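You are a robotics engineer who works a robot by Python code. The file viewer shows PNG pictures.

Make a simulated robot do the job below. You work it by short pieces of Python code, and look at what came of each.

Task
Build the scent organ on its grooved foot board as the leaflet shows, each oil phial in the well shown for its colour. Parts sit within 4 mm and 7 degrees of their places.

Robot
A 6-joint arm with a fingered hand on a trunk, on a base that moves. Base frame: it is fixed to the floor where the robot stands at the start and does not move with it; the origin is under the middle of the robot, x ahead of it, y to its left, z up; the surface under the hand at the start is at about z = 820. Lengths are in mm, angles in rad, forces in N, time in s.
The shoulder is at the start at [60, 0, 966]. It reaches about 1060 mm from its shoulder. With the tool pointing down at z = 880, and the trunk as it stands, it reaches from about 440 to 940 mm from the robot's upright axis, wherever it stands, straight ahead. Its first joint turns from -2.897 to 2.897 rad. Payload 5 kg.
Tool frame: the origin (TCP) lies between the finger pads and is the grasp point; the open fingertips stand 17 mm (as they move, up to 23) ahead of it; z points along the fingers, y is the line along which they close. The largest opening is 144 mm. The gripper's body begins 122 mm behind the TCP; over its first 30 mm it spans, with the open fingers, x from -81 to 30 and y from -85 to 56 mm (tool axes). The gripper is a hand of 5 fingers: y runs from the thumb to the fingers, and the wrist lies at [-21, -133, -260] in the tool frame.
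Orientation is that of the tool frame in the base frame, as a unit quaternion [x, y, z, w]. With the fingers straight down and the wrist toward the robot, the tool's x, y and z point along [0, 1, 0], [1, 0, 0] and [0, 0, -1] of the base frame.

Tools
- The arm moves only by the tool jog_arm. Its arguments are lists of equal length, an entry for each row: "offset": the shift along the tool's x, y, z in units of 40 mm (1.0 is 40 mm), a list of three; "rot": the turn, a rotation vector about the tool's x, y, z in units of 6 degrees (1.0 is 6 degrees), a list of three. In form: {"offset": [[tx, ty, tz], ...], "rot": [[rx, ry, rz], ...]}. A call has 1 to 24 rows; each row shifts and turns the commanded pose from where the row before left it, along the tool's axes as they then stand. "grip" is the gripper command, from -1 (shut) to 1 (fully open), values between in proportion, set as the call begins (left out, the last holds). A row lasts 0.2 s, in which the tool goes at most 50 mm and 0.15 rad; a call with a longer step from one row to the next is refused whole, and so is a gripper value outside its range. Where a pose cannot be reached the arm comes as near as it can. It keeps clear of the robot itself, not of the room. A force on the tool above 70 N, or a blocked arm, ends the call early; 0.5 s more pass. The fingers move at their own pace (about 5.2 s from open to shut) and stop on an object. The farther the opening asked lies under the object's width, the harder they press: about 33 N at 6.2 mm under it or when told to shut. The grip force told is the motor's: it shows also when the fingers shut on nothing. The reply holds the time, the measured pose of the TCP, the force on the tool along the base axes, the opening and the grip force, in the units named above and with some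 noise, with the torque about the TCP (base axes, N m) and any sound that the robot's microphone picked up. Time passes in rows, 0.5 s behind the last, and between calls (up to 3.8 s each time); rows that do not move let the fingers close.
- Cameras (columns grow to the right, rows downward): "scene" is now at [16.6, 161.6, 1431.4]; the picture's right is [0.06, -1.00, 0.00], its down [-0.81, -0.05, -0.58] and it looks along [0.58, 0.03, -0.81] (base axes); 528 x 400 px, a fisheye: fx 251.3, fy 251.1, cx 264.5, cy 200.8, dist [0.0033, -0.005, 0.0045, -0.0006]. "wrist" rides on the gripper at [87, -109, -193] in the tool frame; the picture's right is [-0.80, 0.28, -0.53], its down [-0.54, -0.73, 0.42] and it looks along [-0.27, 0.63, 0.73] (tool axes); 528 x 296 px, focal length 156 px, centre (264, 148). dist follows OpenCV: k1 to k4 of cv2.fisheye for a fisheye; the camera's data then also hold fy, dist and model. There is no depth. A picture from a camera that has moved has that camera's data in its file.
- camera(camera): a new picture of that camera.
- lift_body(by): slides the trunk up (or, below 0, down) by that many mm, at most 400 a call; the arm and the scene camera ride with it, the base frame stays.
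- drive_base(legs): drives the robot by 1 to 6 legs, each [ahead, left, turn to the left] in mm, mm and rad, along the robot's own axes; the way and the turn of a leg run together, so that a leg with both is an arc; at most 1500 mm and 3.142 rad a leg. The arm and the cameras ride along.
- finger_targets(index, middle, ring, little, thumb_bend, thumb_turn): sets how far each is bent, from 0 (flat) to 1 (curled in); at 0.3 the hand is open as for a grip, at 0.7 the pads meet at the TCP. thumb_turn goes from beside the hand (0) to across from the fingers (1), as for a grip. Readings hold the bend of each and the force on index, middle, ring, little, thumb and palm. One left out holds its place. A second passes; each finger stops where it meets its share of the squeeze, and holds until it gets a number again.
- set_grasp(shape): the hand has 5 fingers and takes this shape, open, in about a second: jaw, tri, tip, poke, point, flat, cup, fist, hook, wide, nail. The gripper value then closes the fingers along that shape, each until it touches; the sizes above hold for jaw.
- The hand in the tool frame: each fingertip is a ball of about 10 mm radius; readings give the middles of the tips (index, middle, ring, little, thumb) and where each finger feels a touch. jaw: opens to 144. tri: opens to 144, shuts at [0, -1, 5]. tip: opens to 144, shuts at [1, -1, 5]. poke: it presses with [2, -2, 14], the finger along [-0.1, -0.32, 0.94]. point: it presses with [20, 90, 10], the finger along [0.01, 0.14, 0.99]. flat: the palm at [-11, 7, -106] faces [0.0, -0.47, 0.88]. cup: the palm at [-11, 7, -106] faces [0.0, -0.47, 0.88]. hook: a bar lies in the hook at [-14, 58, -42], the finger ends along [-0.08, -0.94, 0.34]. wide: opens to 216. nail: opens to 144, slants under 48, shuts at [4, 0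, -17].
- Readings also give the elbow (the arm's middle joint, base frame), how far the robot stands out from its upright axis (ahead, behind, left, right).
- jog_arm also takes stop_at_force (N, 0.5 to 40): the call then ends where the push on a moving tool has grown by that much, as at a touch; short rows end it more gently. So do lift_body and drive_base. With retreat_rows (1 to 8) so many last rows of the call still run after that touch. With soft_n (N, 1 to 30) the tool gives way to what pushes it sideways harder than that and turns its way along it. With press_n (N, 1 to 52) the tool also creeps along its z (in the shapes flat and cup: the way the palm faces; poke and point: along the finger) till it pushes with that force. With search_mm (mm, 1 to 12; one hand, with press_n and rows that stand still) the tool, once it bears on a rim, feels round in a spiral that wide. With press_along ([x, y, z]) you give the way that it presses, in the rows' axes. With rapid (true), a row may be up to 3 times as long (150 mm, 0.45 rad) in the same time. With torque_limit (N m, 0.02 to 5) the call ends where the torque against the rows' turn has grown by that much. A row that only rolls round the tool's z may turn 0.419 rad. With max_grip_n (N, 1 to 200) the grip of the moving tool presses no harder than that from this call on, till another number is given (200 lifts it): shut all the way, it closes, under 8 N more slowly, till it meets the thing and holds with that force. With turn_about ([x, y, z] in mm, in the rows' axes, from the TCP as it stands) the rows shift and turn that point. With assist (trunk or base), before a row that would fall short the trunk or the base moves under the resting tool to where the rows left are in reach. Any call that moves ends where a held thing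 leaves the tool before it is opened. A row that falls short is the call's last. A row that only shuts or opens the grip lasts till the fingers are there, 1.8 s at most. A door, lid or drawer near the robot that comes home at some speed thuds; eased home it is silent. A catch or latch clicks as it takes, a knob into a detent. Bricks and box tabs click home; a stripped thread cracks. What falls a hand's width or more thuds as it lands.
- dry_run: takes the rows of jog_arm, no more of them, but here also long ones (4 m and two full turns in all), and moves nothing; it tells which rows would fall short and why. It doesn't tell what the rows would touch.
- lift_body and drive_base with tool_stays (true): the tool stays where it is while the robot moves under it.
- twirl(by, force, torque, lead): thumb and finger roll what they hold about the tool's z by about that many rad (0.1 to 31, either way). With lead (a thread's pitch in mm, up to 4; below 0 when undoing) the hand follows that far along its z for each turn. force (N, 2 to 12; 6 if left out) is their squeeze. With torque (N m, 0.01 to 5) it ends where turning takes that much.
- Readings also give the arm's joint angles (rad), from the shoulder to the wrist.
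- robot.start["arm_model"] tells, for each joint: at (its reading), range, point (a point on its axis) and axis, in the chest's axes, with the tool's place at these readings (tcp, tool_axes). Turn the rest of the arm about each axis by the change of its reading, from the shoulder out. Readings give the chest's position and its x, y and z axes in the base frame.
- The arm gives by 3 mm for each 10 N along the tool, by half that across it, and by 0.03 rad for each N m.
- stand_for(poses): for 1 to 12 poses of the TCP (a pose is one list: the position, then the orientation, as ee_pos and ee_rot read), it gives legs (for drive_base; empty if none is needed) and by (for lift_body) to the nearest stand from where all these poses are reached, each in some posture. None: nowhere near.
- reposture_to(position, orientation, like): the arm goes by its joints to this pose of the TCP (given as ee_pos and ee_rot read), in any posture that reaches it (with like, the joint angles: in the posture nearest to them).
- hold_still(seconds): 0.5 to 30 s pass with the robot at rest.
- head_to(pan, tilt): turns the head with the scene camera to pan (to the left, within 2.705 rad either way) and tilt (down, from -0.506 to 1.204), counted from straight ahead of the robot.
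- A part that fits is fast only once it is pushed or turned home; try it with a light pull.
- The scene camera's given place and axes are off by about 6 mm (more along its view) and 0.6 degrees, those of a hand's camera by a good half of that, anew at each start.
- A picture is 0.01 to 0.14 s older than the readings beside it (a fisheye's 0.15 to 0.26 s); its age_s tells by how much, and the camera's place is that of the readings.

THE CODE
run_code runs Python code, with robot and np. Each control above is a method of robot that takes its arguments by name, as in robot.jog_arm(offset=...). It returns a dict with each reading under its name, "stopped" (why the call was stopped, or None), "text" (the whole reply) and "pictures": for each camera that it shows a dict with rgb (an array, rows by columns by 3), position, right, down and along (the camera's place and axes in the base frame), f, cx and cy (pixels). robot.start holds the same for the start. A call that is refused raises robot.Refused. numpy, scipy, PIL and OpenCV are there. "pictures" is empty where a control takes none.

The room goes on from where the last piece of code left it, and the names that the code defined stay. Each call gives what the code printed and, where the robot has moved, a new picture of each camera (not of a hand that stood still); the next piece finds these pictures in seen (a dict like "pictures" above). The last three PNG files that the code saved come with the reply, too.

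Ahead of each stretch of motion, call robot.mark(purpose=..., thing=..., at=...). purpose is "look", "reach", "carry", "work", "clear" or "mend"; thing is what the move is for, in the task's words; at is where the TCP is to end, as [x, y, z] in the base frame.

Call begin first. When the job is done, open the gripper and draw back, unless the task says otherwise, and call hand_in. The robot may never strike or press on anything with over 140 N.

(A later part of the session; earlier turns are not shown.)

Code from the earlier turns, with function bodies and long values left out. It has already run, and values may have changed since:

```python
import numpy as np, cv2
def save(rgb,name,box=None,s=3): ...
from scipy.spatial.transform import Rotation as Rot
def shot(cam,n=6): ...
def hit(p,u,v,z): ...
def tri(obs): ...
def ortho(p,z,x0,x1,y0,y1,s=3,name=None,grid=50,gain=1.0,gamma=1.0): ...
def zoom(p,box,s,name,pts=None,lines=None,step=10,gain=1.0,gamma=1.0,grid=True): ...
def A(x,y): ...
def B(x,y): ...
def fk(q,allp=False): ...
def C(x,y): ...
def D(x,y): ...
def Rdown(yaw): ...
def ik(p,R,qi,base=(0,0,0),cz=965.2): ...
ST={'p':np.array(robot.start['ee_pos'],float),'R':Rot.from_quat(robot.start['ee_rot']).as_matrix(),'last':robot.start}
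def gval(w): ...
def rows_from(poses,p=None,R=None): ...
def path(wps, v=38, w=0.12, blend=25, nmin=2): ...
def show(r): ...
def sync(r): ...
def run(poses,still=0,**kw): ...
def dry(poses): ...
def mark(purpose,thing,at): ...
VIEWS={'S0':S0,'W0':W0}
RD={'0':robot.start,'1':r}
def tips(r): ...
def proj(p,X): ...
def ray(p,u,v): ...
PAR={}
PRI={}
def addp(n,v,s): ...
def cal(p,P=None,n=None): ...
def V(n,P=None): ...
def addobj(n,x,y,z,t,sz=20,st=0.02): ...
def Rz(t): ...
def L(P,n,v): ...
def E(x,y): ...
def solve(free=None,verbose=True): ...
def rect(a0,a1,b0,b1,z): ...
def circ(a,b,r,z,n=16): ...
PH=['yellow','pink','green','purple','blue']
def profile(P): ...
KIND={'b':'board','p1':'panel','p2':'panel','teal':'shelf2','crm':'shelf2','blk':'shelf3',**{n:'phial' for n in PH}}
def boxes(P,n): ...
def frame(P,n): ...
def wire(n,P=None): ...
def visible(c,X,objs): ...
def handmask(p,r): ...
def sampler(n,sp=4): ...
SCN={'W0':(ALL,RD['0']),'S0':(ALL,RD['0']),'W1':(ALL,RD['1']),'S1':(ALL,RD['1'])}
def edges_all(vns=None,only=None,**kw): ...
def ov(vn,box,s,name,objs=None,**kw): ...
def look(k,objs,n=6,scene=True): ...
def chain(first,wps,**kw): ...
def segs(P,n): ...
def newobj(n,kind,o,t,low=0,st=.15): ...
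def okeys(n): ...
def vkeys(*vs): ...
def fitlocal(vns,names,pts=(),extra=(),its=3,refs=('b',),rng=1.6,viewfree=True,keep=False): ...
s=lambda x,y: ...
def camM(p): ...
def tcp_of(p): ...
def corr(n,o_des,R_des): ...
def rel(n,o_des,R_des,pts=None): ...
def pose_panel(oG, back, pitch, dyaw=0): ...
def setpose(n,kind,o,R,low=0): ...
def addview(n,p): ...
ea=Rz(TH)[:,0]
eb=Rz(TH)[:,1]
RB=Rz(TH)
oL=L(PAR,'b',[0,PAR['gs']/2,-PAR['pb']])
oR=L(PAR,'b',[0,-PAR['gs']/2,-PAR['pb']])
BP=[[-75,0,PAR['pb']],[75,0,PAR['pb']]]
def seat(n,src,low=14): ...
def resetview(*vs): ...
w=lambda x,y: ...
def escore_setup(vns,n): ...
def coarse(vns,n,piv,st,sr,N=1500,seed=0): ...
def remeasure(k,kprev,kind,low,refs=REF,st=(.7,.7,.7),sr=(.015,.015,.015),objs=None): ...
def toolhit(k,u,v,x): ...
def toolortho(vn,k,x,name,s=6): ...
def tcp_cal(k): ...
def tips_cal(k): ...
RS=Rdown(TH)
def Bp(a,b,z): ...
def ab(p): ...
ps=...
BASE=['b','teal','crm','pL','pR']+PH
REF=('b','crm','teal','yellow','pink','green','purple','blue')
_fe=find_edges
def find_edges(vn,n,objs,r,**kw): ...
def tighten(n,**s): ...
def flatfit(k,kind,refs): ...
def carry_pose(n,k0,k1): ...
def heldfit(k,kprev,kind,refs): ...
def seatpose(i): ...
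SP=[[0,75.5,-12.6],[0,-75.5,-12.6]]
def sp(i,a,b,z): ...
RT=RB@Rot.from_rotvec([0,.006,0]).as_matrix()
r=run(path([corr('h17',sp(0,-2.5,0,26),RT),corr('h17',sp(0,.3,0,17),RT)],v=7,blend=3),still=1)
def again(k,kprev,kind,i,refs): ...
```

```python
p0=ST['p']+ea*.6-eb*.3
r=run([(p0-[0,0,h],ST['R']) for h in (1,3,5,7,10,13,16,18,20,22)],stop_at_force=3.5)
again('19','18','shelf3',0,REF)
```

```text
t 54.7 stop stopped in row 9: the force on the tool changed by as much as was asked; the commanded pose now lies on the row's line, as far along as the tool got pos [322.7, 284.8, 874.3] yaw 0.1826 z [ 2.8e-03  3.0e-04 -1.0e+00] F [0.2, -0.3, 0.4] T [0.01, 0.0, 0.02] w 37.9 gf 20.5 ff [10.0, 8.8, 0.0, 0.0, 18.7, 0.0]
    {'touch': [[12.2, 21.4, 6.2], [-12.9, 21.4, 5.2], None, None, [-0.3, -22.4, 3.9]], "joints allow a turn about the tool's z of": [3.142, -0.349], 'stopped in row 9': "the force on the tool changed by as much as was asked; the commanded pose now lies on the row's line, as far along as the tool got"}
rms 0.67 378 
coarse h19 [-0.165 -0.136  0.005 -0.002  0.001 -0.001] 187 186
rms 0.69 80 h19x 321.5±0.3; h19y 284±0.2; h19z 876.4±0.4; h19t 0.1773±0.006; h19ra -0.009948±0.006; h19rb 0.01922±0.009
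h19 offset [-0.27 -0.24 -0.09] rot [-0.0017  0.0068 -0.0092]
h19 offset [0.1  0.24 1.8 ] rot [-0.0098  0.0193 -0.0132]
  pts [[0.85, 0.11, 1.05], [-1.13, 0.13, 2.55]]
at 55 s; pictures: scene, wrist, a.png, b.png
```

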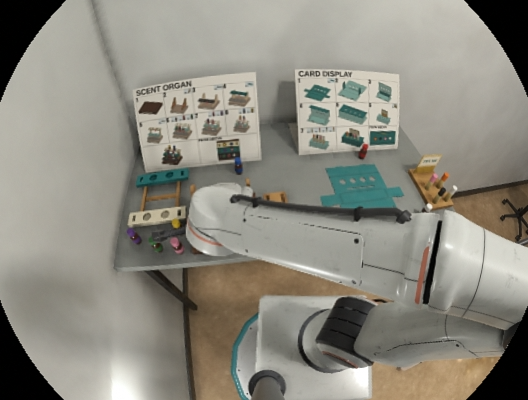

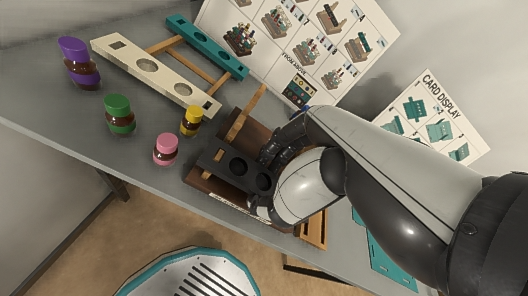

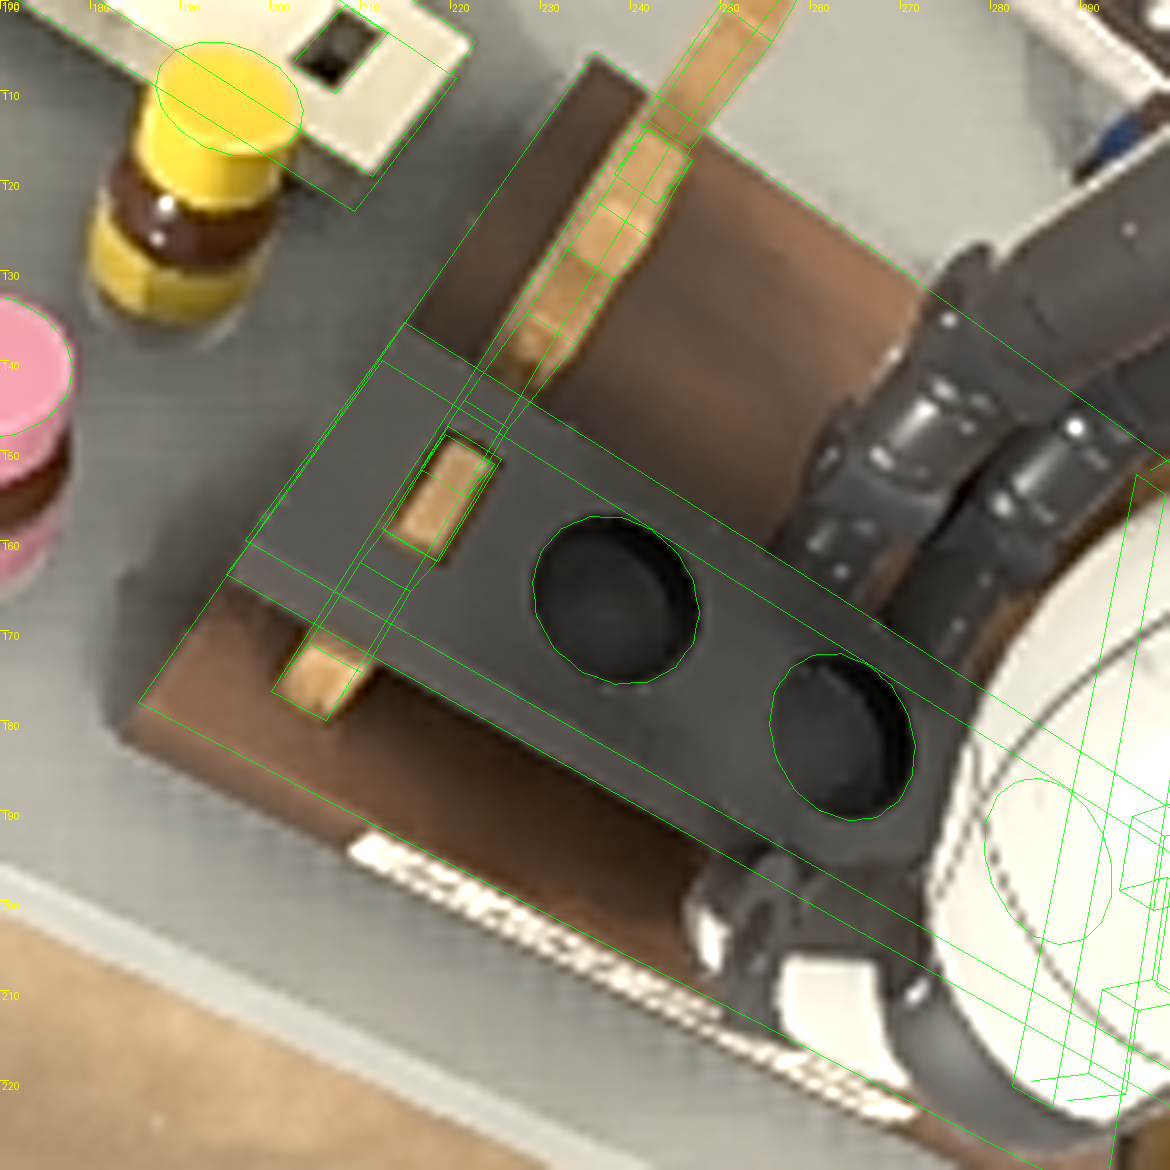

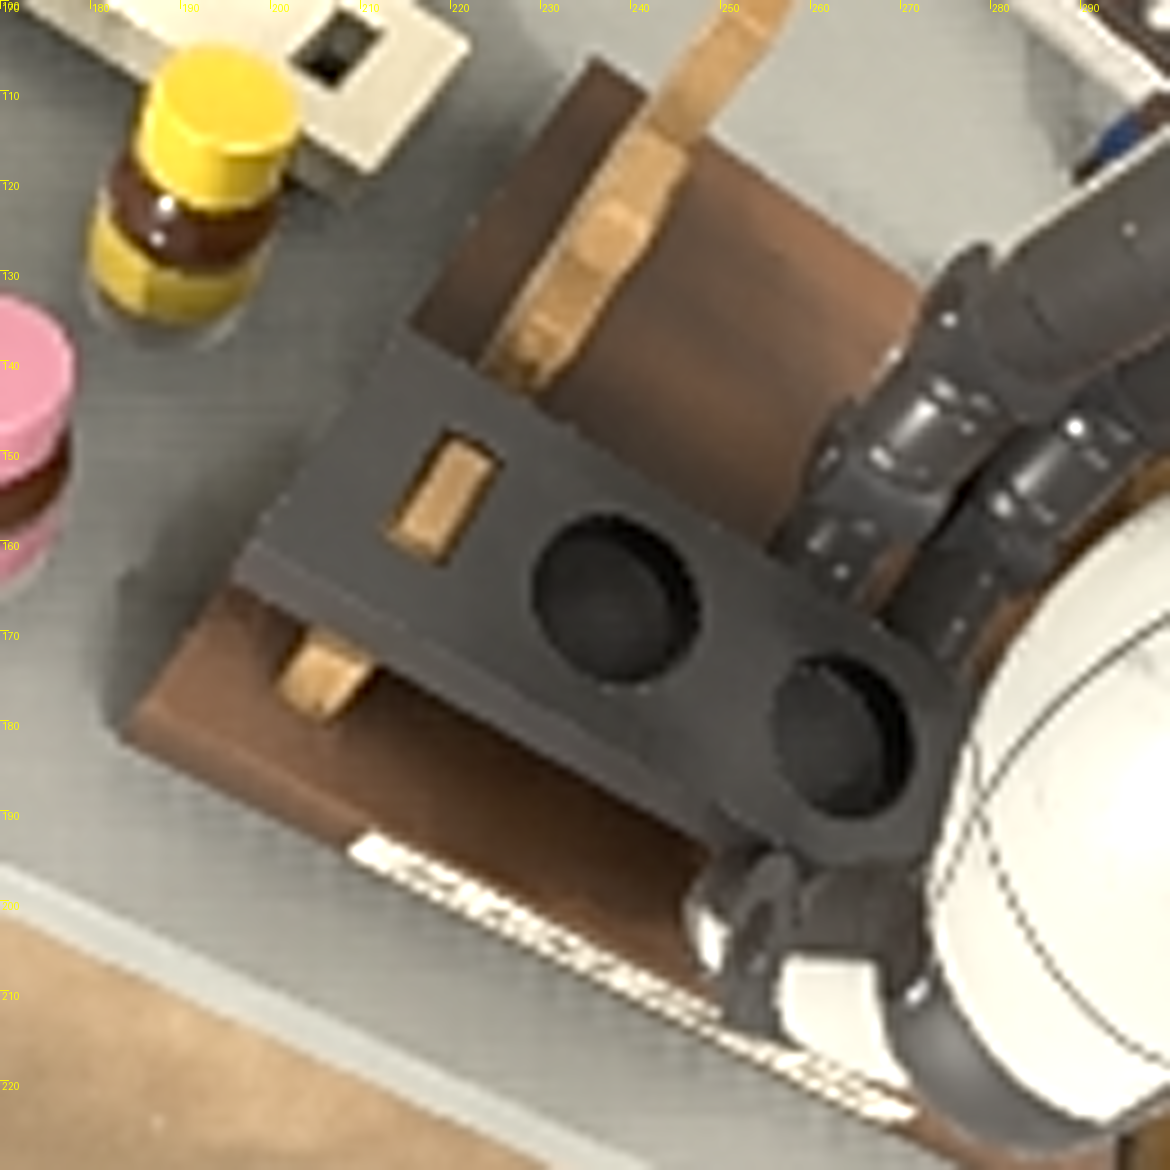

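```python
p0=ST['p'].copy(); R0=ST['R'].copy()
mark('clear','black shelf',p0+[0,0,80])
r=run([],still=1,grip=gval(55))
gT=L(PAR,'teal',[-2.5,0,0]); RSt=Rdown(PAR['tealt'])
ps=chain([(p0+[0,0,h],R0) for h in (7,20)],[(np.r_[p0[:2],965],RS),(Bp(60,130,972),RS),(gT+[0,0,85]-ea*12,RSt),(gT+[0,0,30],RSt)],v=38,blend=35)
print([tuple(ab(p).round().tolist()) for p,_ in ps])
mark('reach','teal shelf',gT)
r=run(ps); print(r['fingertips'])
setpose('sB','shelf3',seatpose(0),RB); BASE=['b','teal','crm','pL','pR','sB']+PH
look('20',BASE)
fitlocal(['W20'],[],refs=('b','teal','crm','pL'),its=3,rng=2)
o,R=frame(PAR,'teal'); print(((tips(r)-o)@R)[[0,1,4]].round(1),((tips_cal('20')-o)@R).round(1))
X,e=tri([(V('W0'),134.3,103.7),(V('S0'),145.4,173.0),(V('W14'),243.8,115.3),(V('W13'),238.75,123.3)]); print((X-o)@R,e)
ov('W20',(130,40,400,296),5,'a.png',pts=tips_cal('20'),gain=1.2)
```

```text
t 56.2 stop None pos [322.7, 284.8, 874.5] yaw 0.1826 z [ 2.8e-03  3.0e-04 -1.0e+00] F [-1.1, -0.2, -0.3] T [0.02, 0.01, -0.03] w 53.9 gf 0.1 ff [0.1, 0.0, 0.0, 0.0, 0.0, 0.0]
    {'mean force': [0.27, -0.13, 0.08], "joints allow a turn about the tool's z of": [3.142, -0.349]}
[(-49.0, 1.0, 881.0), (-49.0, 1.0, 894.0), (-49.0, 1.0, 909.0), (-48.0, 1.0, 938.0), (-39.0, 12.0, 961.0), (-18.0, 37.0, 967.0), (5.0, 65.0, 968.0), (29.0, 93.0, 970.0), (53.0, 120.0, 970.0), (81.0, 144.0, 965.0), (110.0, 163.0, 954.0), (139.0, 183.0, 944.0), (168.0, 202.0, 933.0), (186.0, 211.0, 909.0), (192.0, 212.0, 886.0), (195.0, 212.0, 874.0)]
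t 60.3 stop None pos [520.7, 535.0, 874.8] yaw 0.1898 z [-0.0059  0.0023 -1.    ] F [-0.5, 1.1, -0.4] T [0.01, 0.0, -0.02] w 53.5 gf 0.0 ff [0.1, 0.1, 0.0, 0.1, 0.0, 0.0]
    {"joints allow a turn about the tool's z of": [1.222, -0.524]}
[[12.9, 37.7, 6.1], [-12.5, 37.4, 6.0], [-34.8, -9.9, -77.6], [-52.4, -12.3, -87.9], [0.5, -38.5, 4.4]]
rms 0.82 112 
[[ 33.5   9.9  24.7]
 [ 33.1 -15.5  24.8]
 [-42.7  -2.2  26.8]] [[ 34.5  10.   22.3]
 [ 34.1 -15.4  22.3]
 [-41.7  -2.2  24.5]]
[ 50.62769049  74.36200874 -17.50665224] [array([-0.71,  0.71]), array([ 0.35, -0.63]), array([-0.27,  0.  ]), array([-0.07, -0.34])]
at 60 s; pictures: scene, wrist, a.png
```

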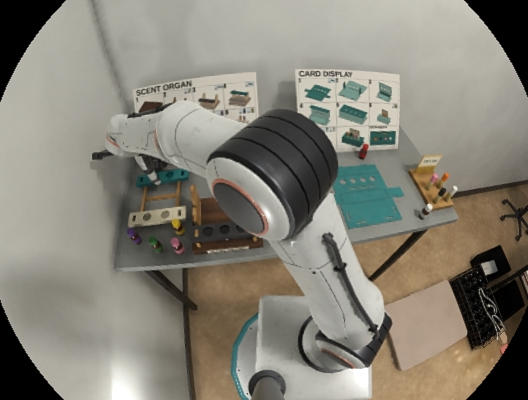

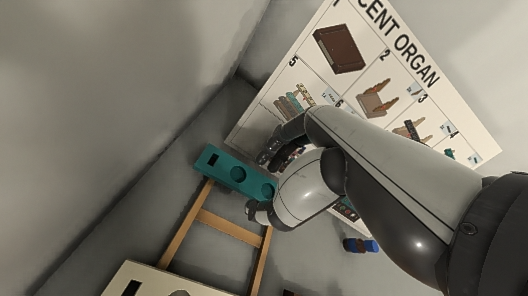

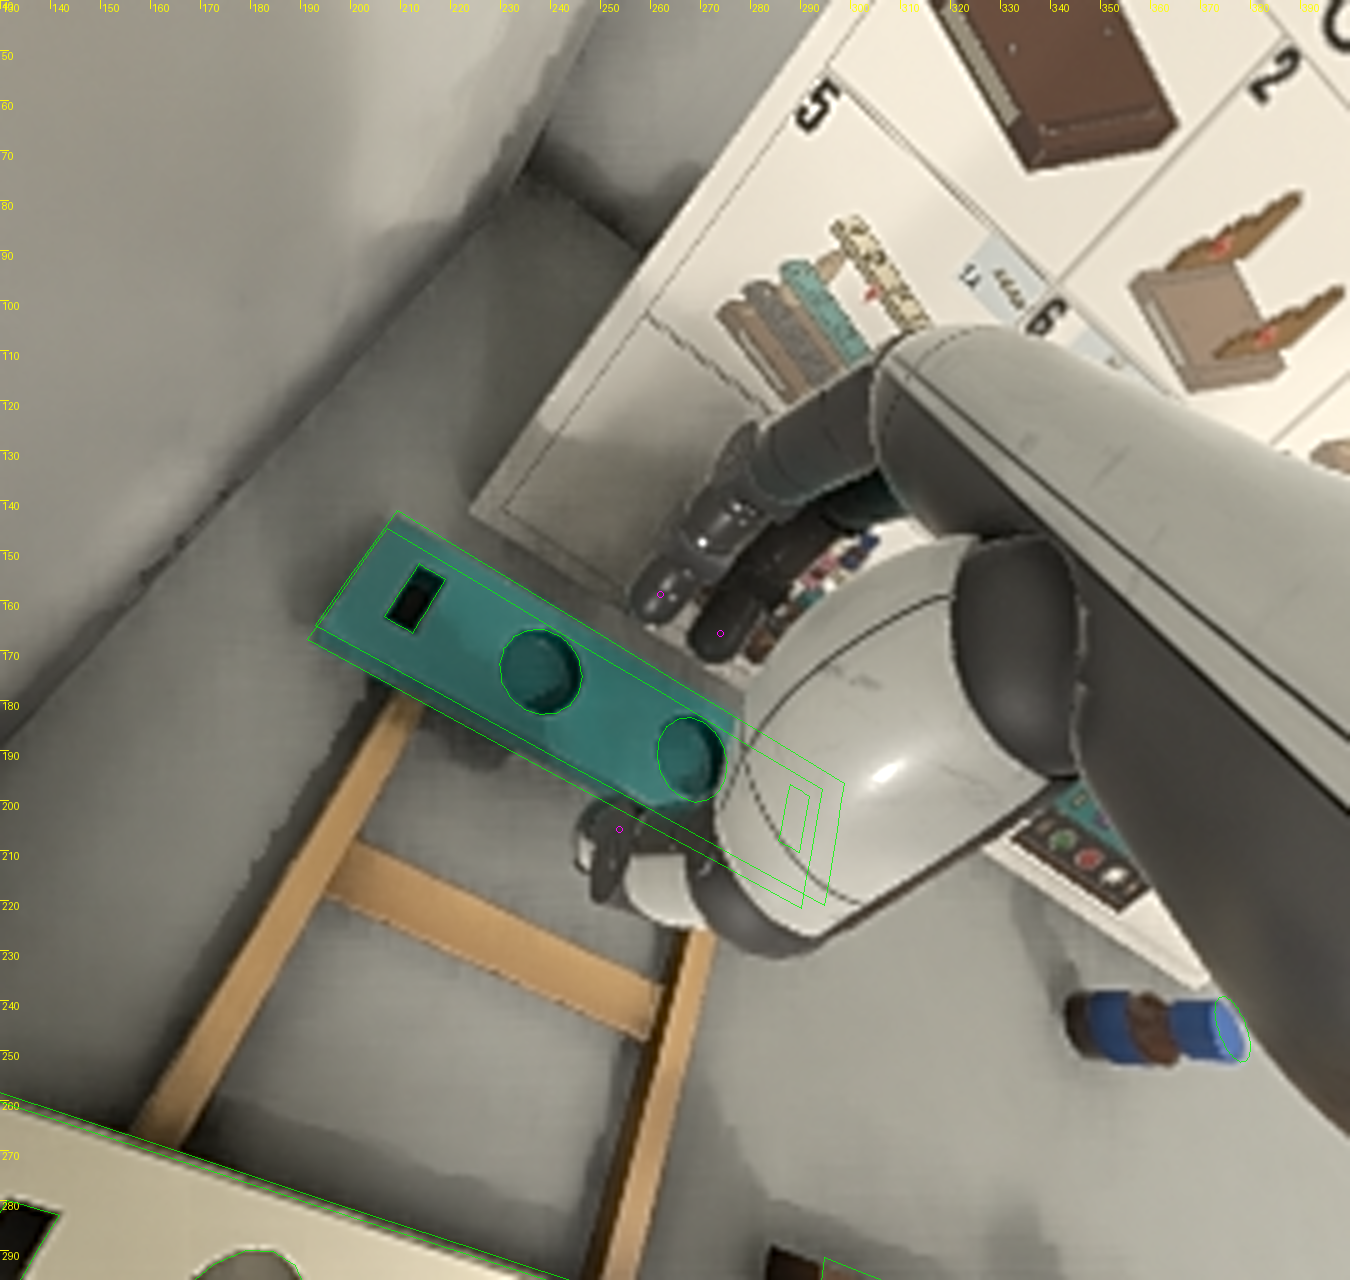

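```python
p0=ST['p']+eb*2.4
r=run(path([(p0-[0,0,17.5],RSt),(p0-ea*8-[0,0,29],RSt)],v=5,blend=2),stop_at_force=4); print(r['fingertips'])
look('21',BASE,scene=False); fitlocal(['W21'],[],refs=('b','crm','blue'),its=2,rng=2)
print(((tips(r)-o)@R)[[0,1,4]].round(1),((tips_cal('21')-o)@R).round(1))
ov('W21',(130,40,400,296),5,'a.png',pts=tips_cal('21'),gain=1.2)
```

```text
t 62.4 stop None pos [514.3, 538.4, 844.9] yaw 0.1898 z [-0.0059  0.0023 -1.    ] F [0.2, -0.2, 0.1] T [0.0, -0.01, -0.04] w 53.7 gf 0.1 ff [0.0, 0.2, 0.1, 0.0, 0.0, 0.1]
    {"joints allow a turn about the tool's z of": [1.222, -0.524]}
[[12.9, 37.7, 6.1], [-12.5, 37.8, 5.9], [-34.8, -9.9, -77.6], [-52.4, -12.3, -87.9], [0.5, -38.5, 4.4]]
rms 0.82 21 
[[ 27.9  14.5  -5.2]
 [ 27.9 -10.9  -5.1]
 [-48.4   2.4  -3.1]] [[ 28.3  14.7  -4.4]
 [ 28.3 -10.7  -4.2]
 [-48.    2.6  -2.4]]
at 62 s; pictures: scene, wrist, a.png
```

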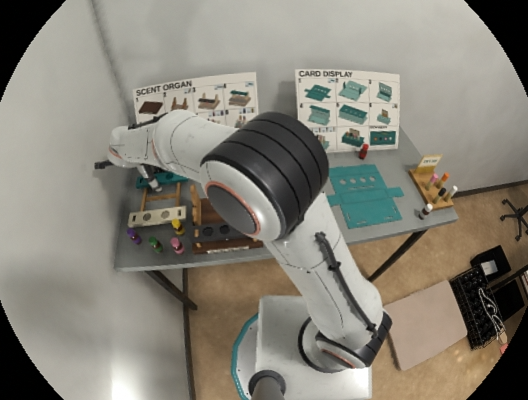

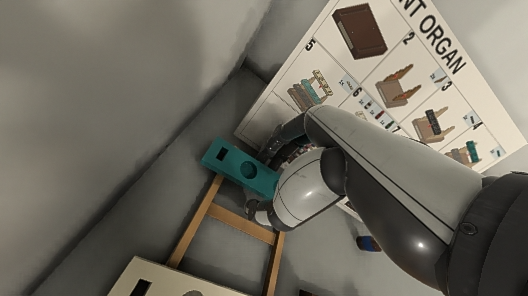

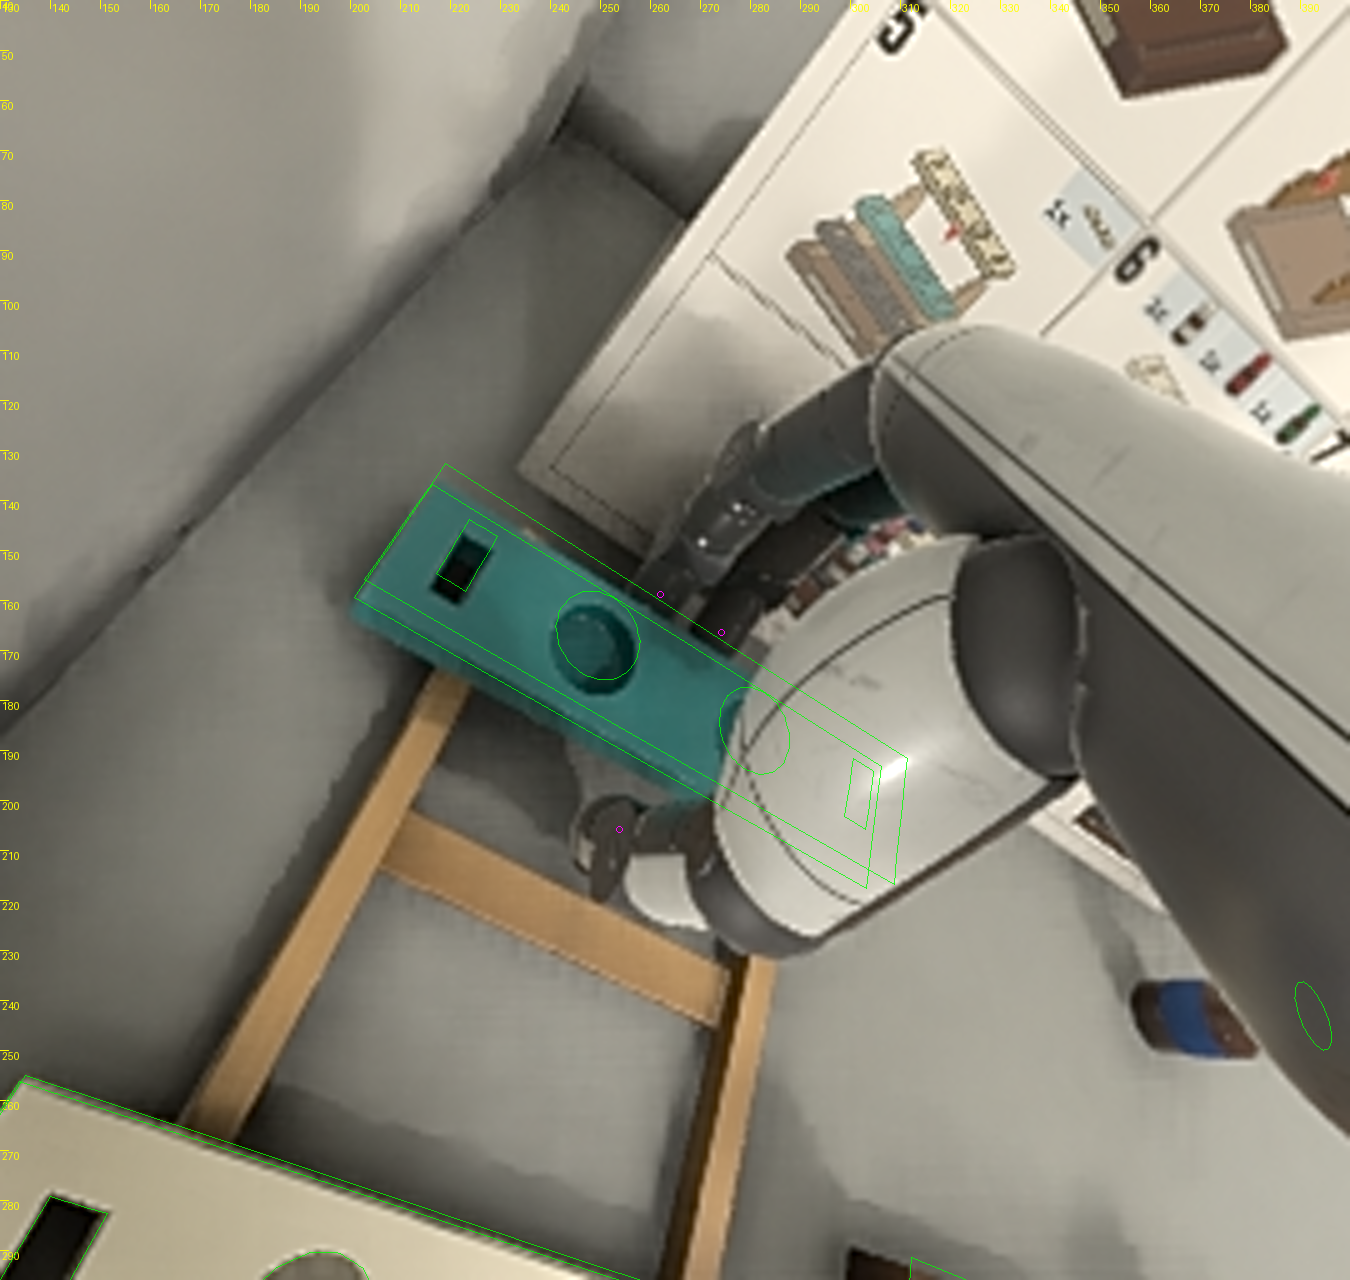

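```python
r=run([(ST['p']-eb*1-[0,0,1.7],ST['R'])],still=4,grip=-1,max_grip_n=20); print(r['fingertips'])
BASE=['b','crm','pL','pR','sB']+PH
look('22',BASE+['h22'],scene=False)
pt_,Rt_=tcp_of(VIEWS['W22'])
setpose('h22','shelf2',L(PAR,'teal',[((pt_-o)@R)[0]-1.2,0,0]),R)
fitlocal(['W22'],[],refs=('crm',),its=2)
coarse(['W22'],'h22',pt_,[1.2,1,.1],[.001,.003,.02],N=400); flatfit('22','shelf2',('crm',))
ov('W22',(170,100,300,230),9,'c.png')
REF=('b','crm','yellow','pink','green','purple','blue')
if 35<r['width']<43 and r['grip_force']>17:
    p0=ST['p'].copy()
    ps=chain([(p0+[0,0,h],ST['R']) for h in (5,14)],[(np.r_[p0[:2],972]-ea*25,RS),(Bp(-3,5,972),RS),(Bp(-3,0,937),RS)],v=36,blend=32)
    print([tuple(ab(p).round().tolist()) for p,_ in ps])
    mark('carry','teal shelf',Bp(0,0,902)); r=run(ps); print(r['fingertips'])
    again('23','22','shelf2',1,REF)
```

```text
t 63.9 stop None pos [514.7, 537.5, 842.6] yaw 0.1898 z [-0.0059  0.0023 -1.    ] F [-0.1, -0.8, -0.4] T [-0.02, -0.02, -0.02] w 39.3 gf 19.5 ff [9.8, 8.4, 0.1, 0.0, 18.2, 0.0]
    {'mean force': [0.49, 0.13, 0.29], 'touch': [[12.5, 20.9, 6.3], [-12.7, 21.2, 4.8], None, None, [-0.7, -23.2, 3.6]], "joints allow a turn about the tool's z of": [1.222, -0.524]}
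[[13.1, 28.1, 5.7], [-12.8, 28.9, 5.4], [-34.6, -10.9, -86.0], [-50.8, -10.6, -95.4], [0.0, -31.0, 4.3]]
rms 0.91 24 
coarse h22 [ 1.84e-01 -1.71e+00 -6.70e-02 -1.00e-03  2.00e-03 -1.00e-03] 208 175
rms 0.63 94 h22x 514.2±0.5; h22y 535.1±0.3; h22z 843.8±0.1; h22t 0.1976±0.007; h22ra -2.059e-05±0.001; h22rb 0.000623±0.003
[(187.0, 213.0, 848.0), (187.0, 213.0, 857.0), (184.0, 213.0, 870.0), (178.0, 213.0, 897.0), (171.0, 213.0, 931.0), (162.0, 210.0, 960.0), (145.0, 192.0, 972.0), (124.0, 166.0, 972.0), (103.0, 139.0, 972.0), (81.0, 112.0, 972.0), (60.0, 85.0, 972.0), (39.0, 58.0, 972.0), (18.0, 31.0, 972.0), (-1.0, 7.0, 967.0), (-3.0, 2.0, 948.0), (-3.0, 0.0, 937.0)]
t 67.7 stop None pos [367.0, 290.7, 938.7] yaw 0.1898 z [-0.0046  0.0038 -1.    ] F [-0.8, -1.0, -0.6] T [-0.01, -0.01, 0.02] w 39.2 gf 20.0 ff [9.6, 8.2, 0.1, 0.0, 18.0, 0.0]
    {'touch': [[12.7, 20.8, 6.2], [-13.4, 20.0, 5.2], None, None, [-0.3, -23.4, 4.1]], "joints allow a turn about the tool's z of": [3.316, -0.349]}
[[13.1, 28.1, 5.7], [-12.8, 28.9, 5.4], [-36.3, -5.6, -93.2], [-53.2, -7.8, -100.6], [0.0, -31.0, 4.3]]
rms 0.61 239 
coarse h23 [-0.502  0.085  0.225 -0.     0.004  0.005] 247 241
rms 0.49 63 h23x 366.3±0.4; h23y 287.1±0.2; h23z 939.2±0.4; h23t 0.2008±0.007; h23ra -0.002486±0.006; h23rb 0.009527±0.009
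h23 offset [-0.46  0.07  0.11] rot [-0.      0.0076  0.0009]
h23 offset [-5.33 -5.24 34.5 ] rot [-0.0025  0.0095  0.0103]
  pts [[-6.23, -5.28, 34.31], [-4.67, -5.27, 34.69]]
at 68 s; pictures: scene, wrist, c.png, a.png, b.png
```

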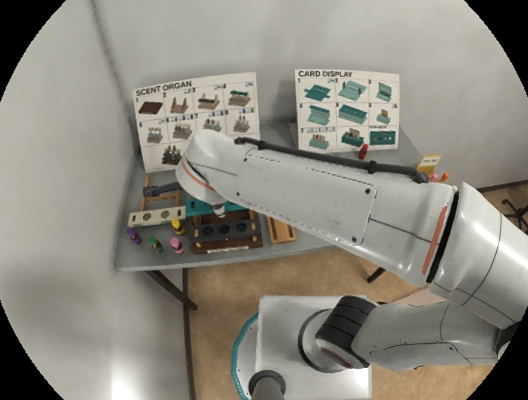

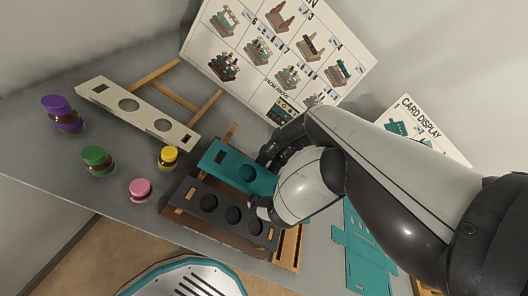

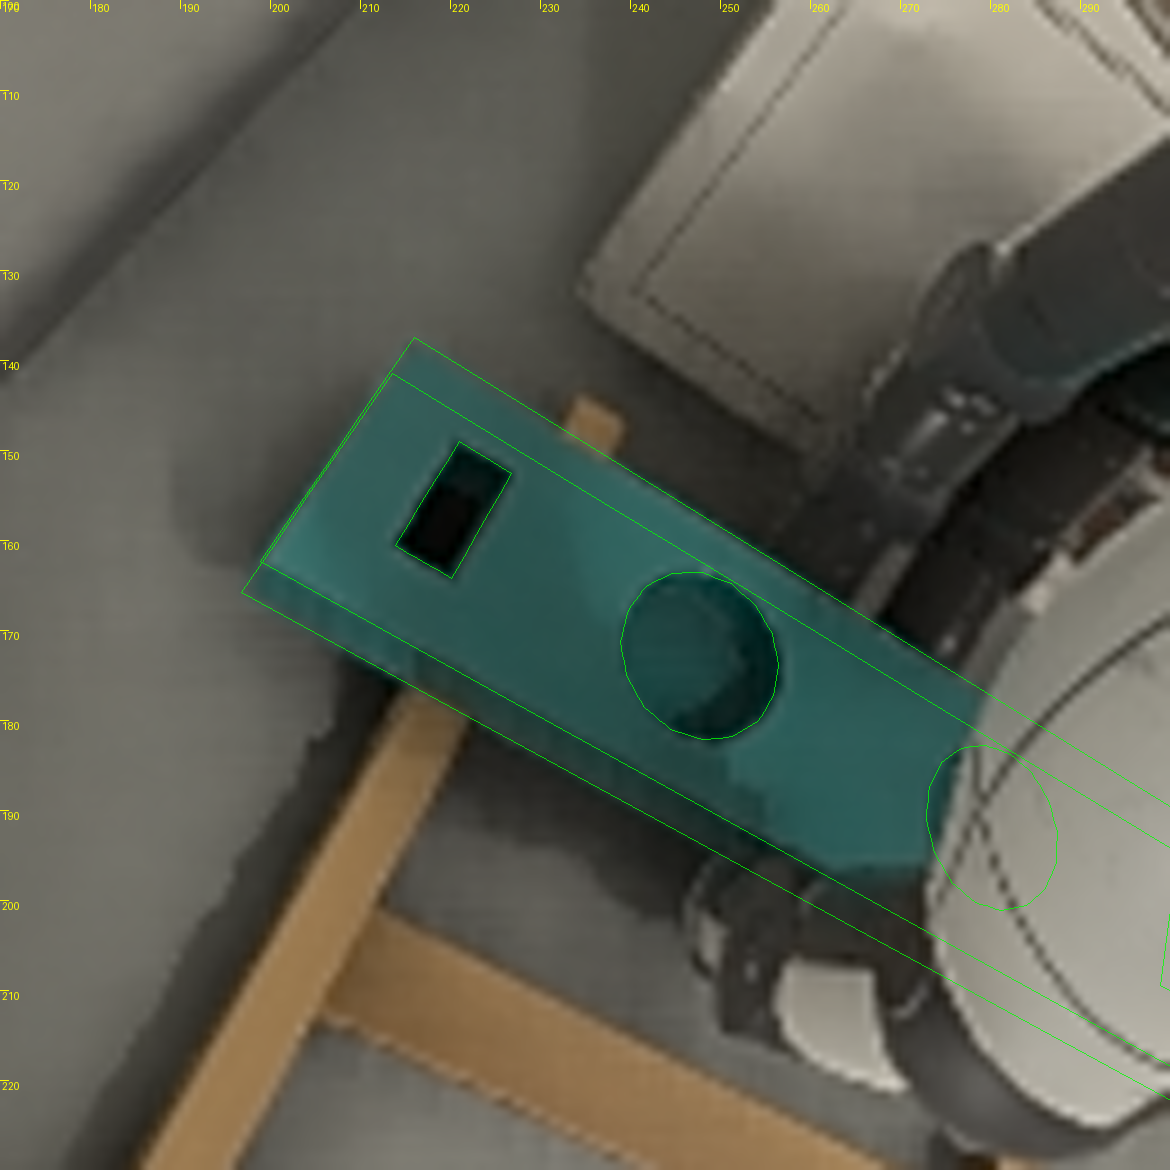

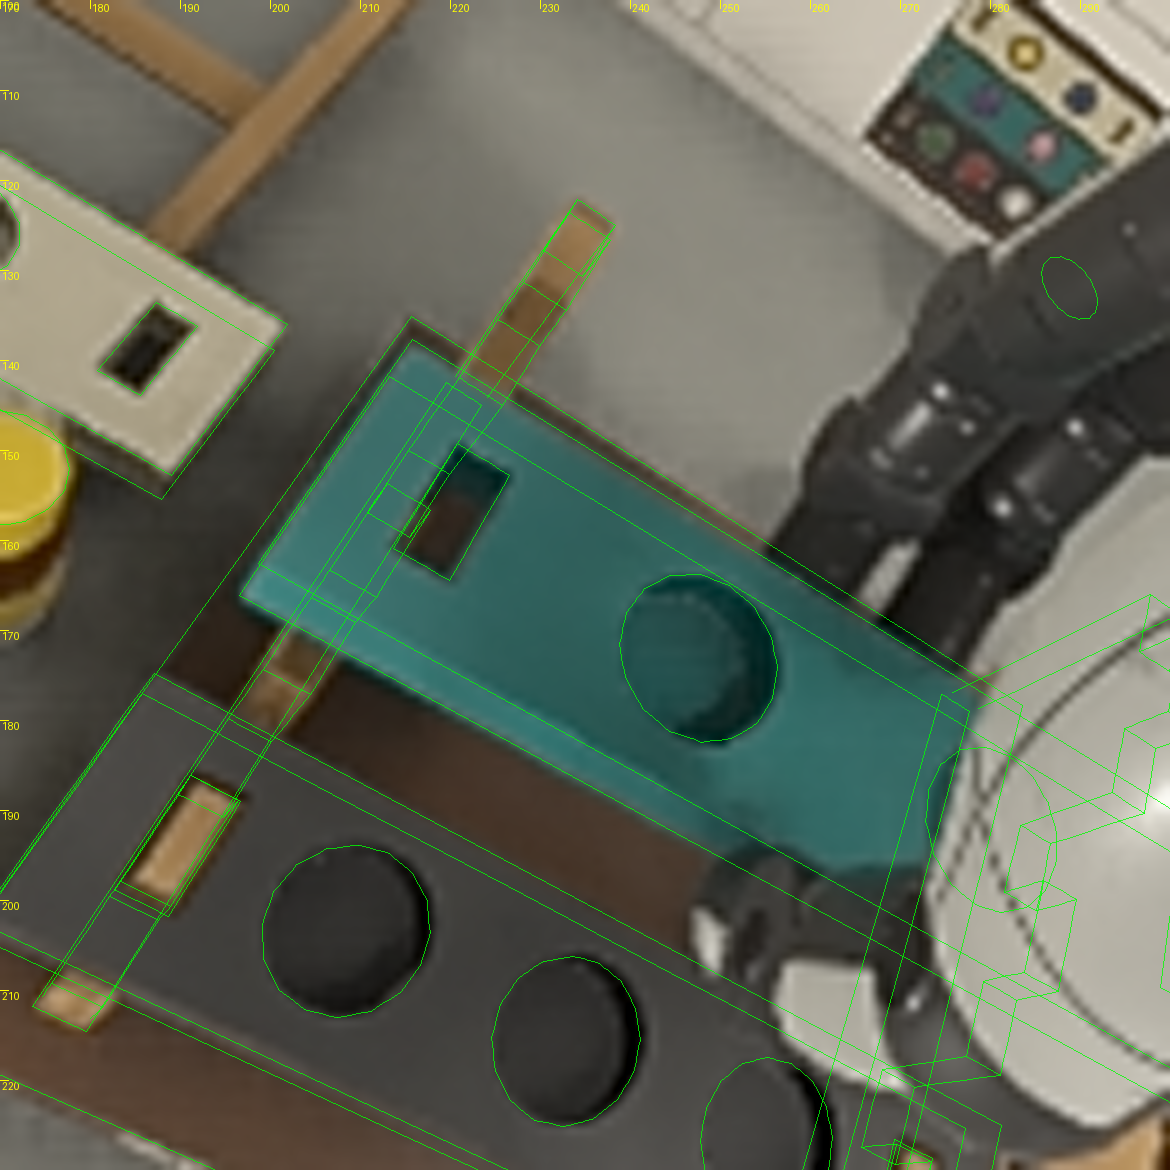

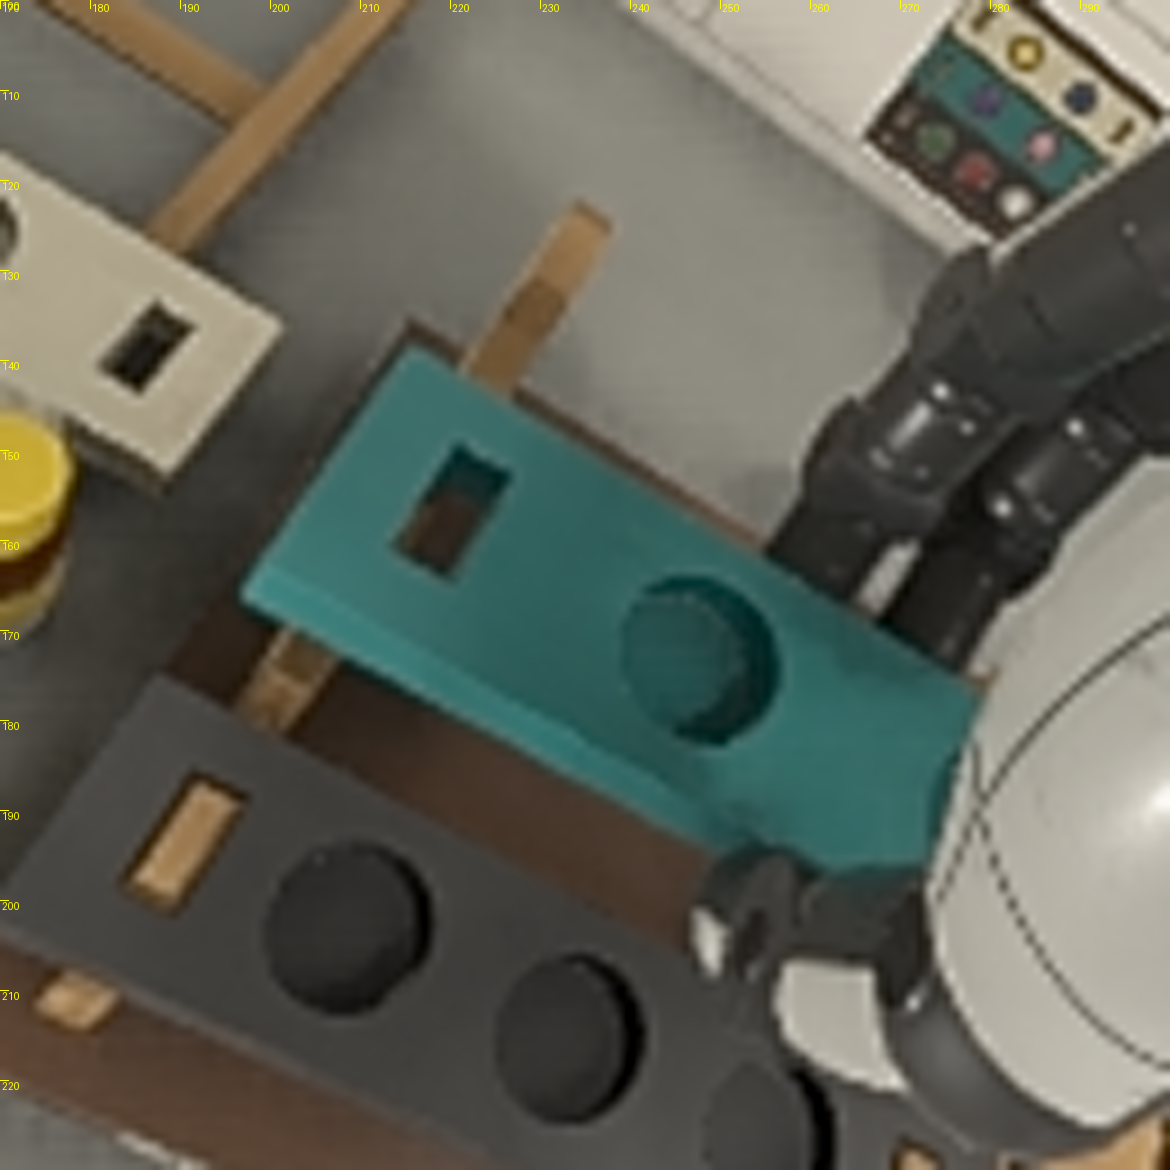

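```python
r=run(path([corr('h23',sp(1,-2.5,-1.5,27),RT),corr('h23',sp(1,.3,0,17),RT)],v=7,blend=3),still=1)
again('24','23','shelf2',1,REF)
addview('S24',shot('scene',8)); SCN['S24']=SCN['W24']
ov('S24',(175,185,285,260),12,'b.png',objs=['b','pR','pL','h24']); ov('W24',(150,150,320,290),8,'c.png',objs=['b','pR','pL','sB'],gain=1.4)
```

```text
t 69.1 stop None pos [372.0, 299.3, 920.6] yaw 0.1813 z [ 0.002   0.0087 -1.    ] F [0.2, -0.2, -1.2] T [-0.02, 0.03, -0.04] w 38.6 gf 20.5 ff [9.4, 8.6, 0.0, 0.1, 17.8, 0.1]
    {'touch': [[12.0, 21.6, 5.5], [-12.2, 22.4, 6.0], None, None, [-0.9, -23.4, 3.8]], "joints allow a turn about the tool's z of": [3.316, -0.349]}
rms 0.67 253 
coarse h24 [-0.163 -0.772 -0.105 -0.     0.002  0.009] 246 229
rms 0.53 71 h24x 371.1±0.4; h24y 294.1±0.2; h24z 920.4±0.4; h24t 0.2051±0.007; h24ra 0.003335±0.006; h24rb 0.009905±0.009
h24 offset [ 0.04 -0.49  0.13] rot [0.0002 0.007  0.0138]
h24 offset [ 0.78  0.77 15.77] rot [0.0033 0.0099 0.0147]
  pts [[-0.46, 0.8, 16.03], [1.76, 0.82, 15.52]]
at 69 s; pictures: scene, wrist, a.png, b.png, c.png
```

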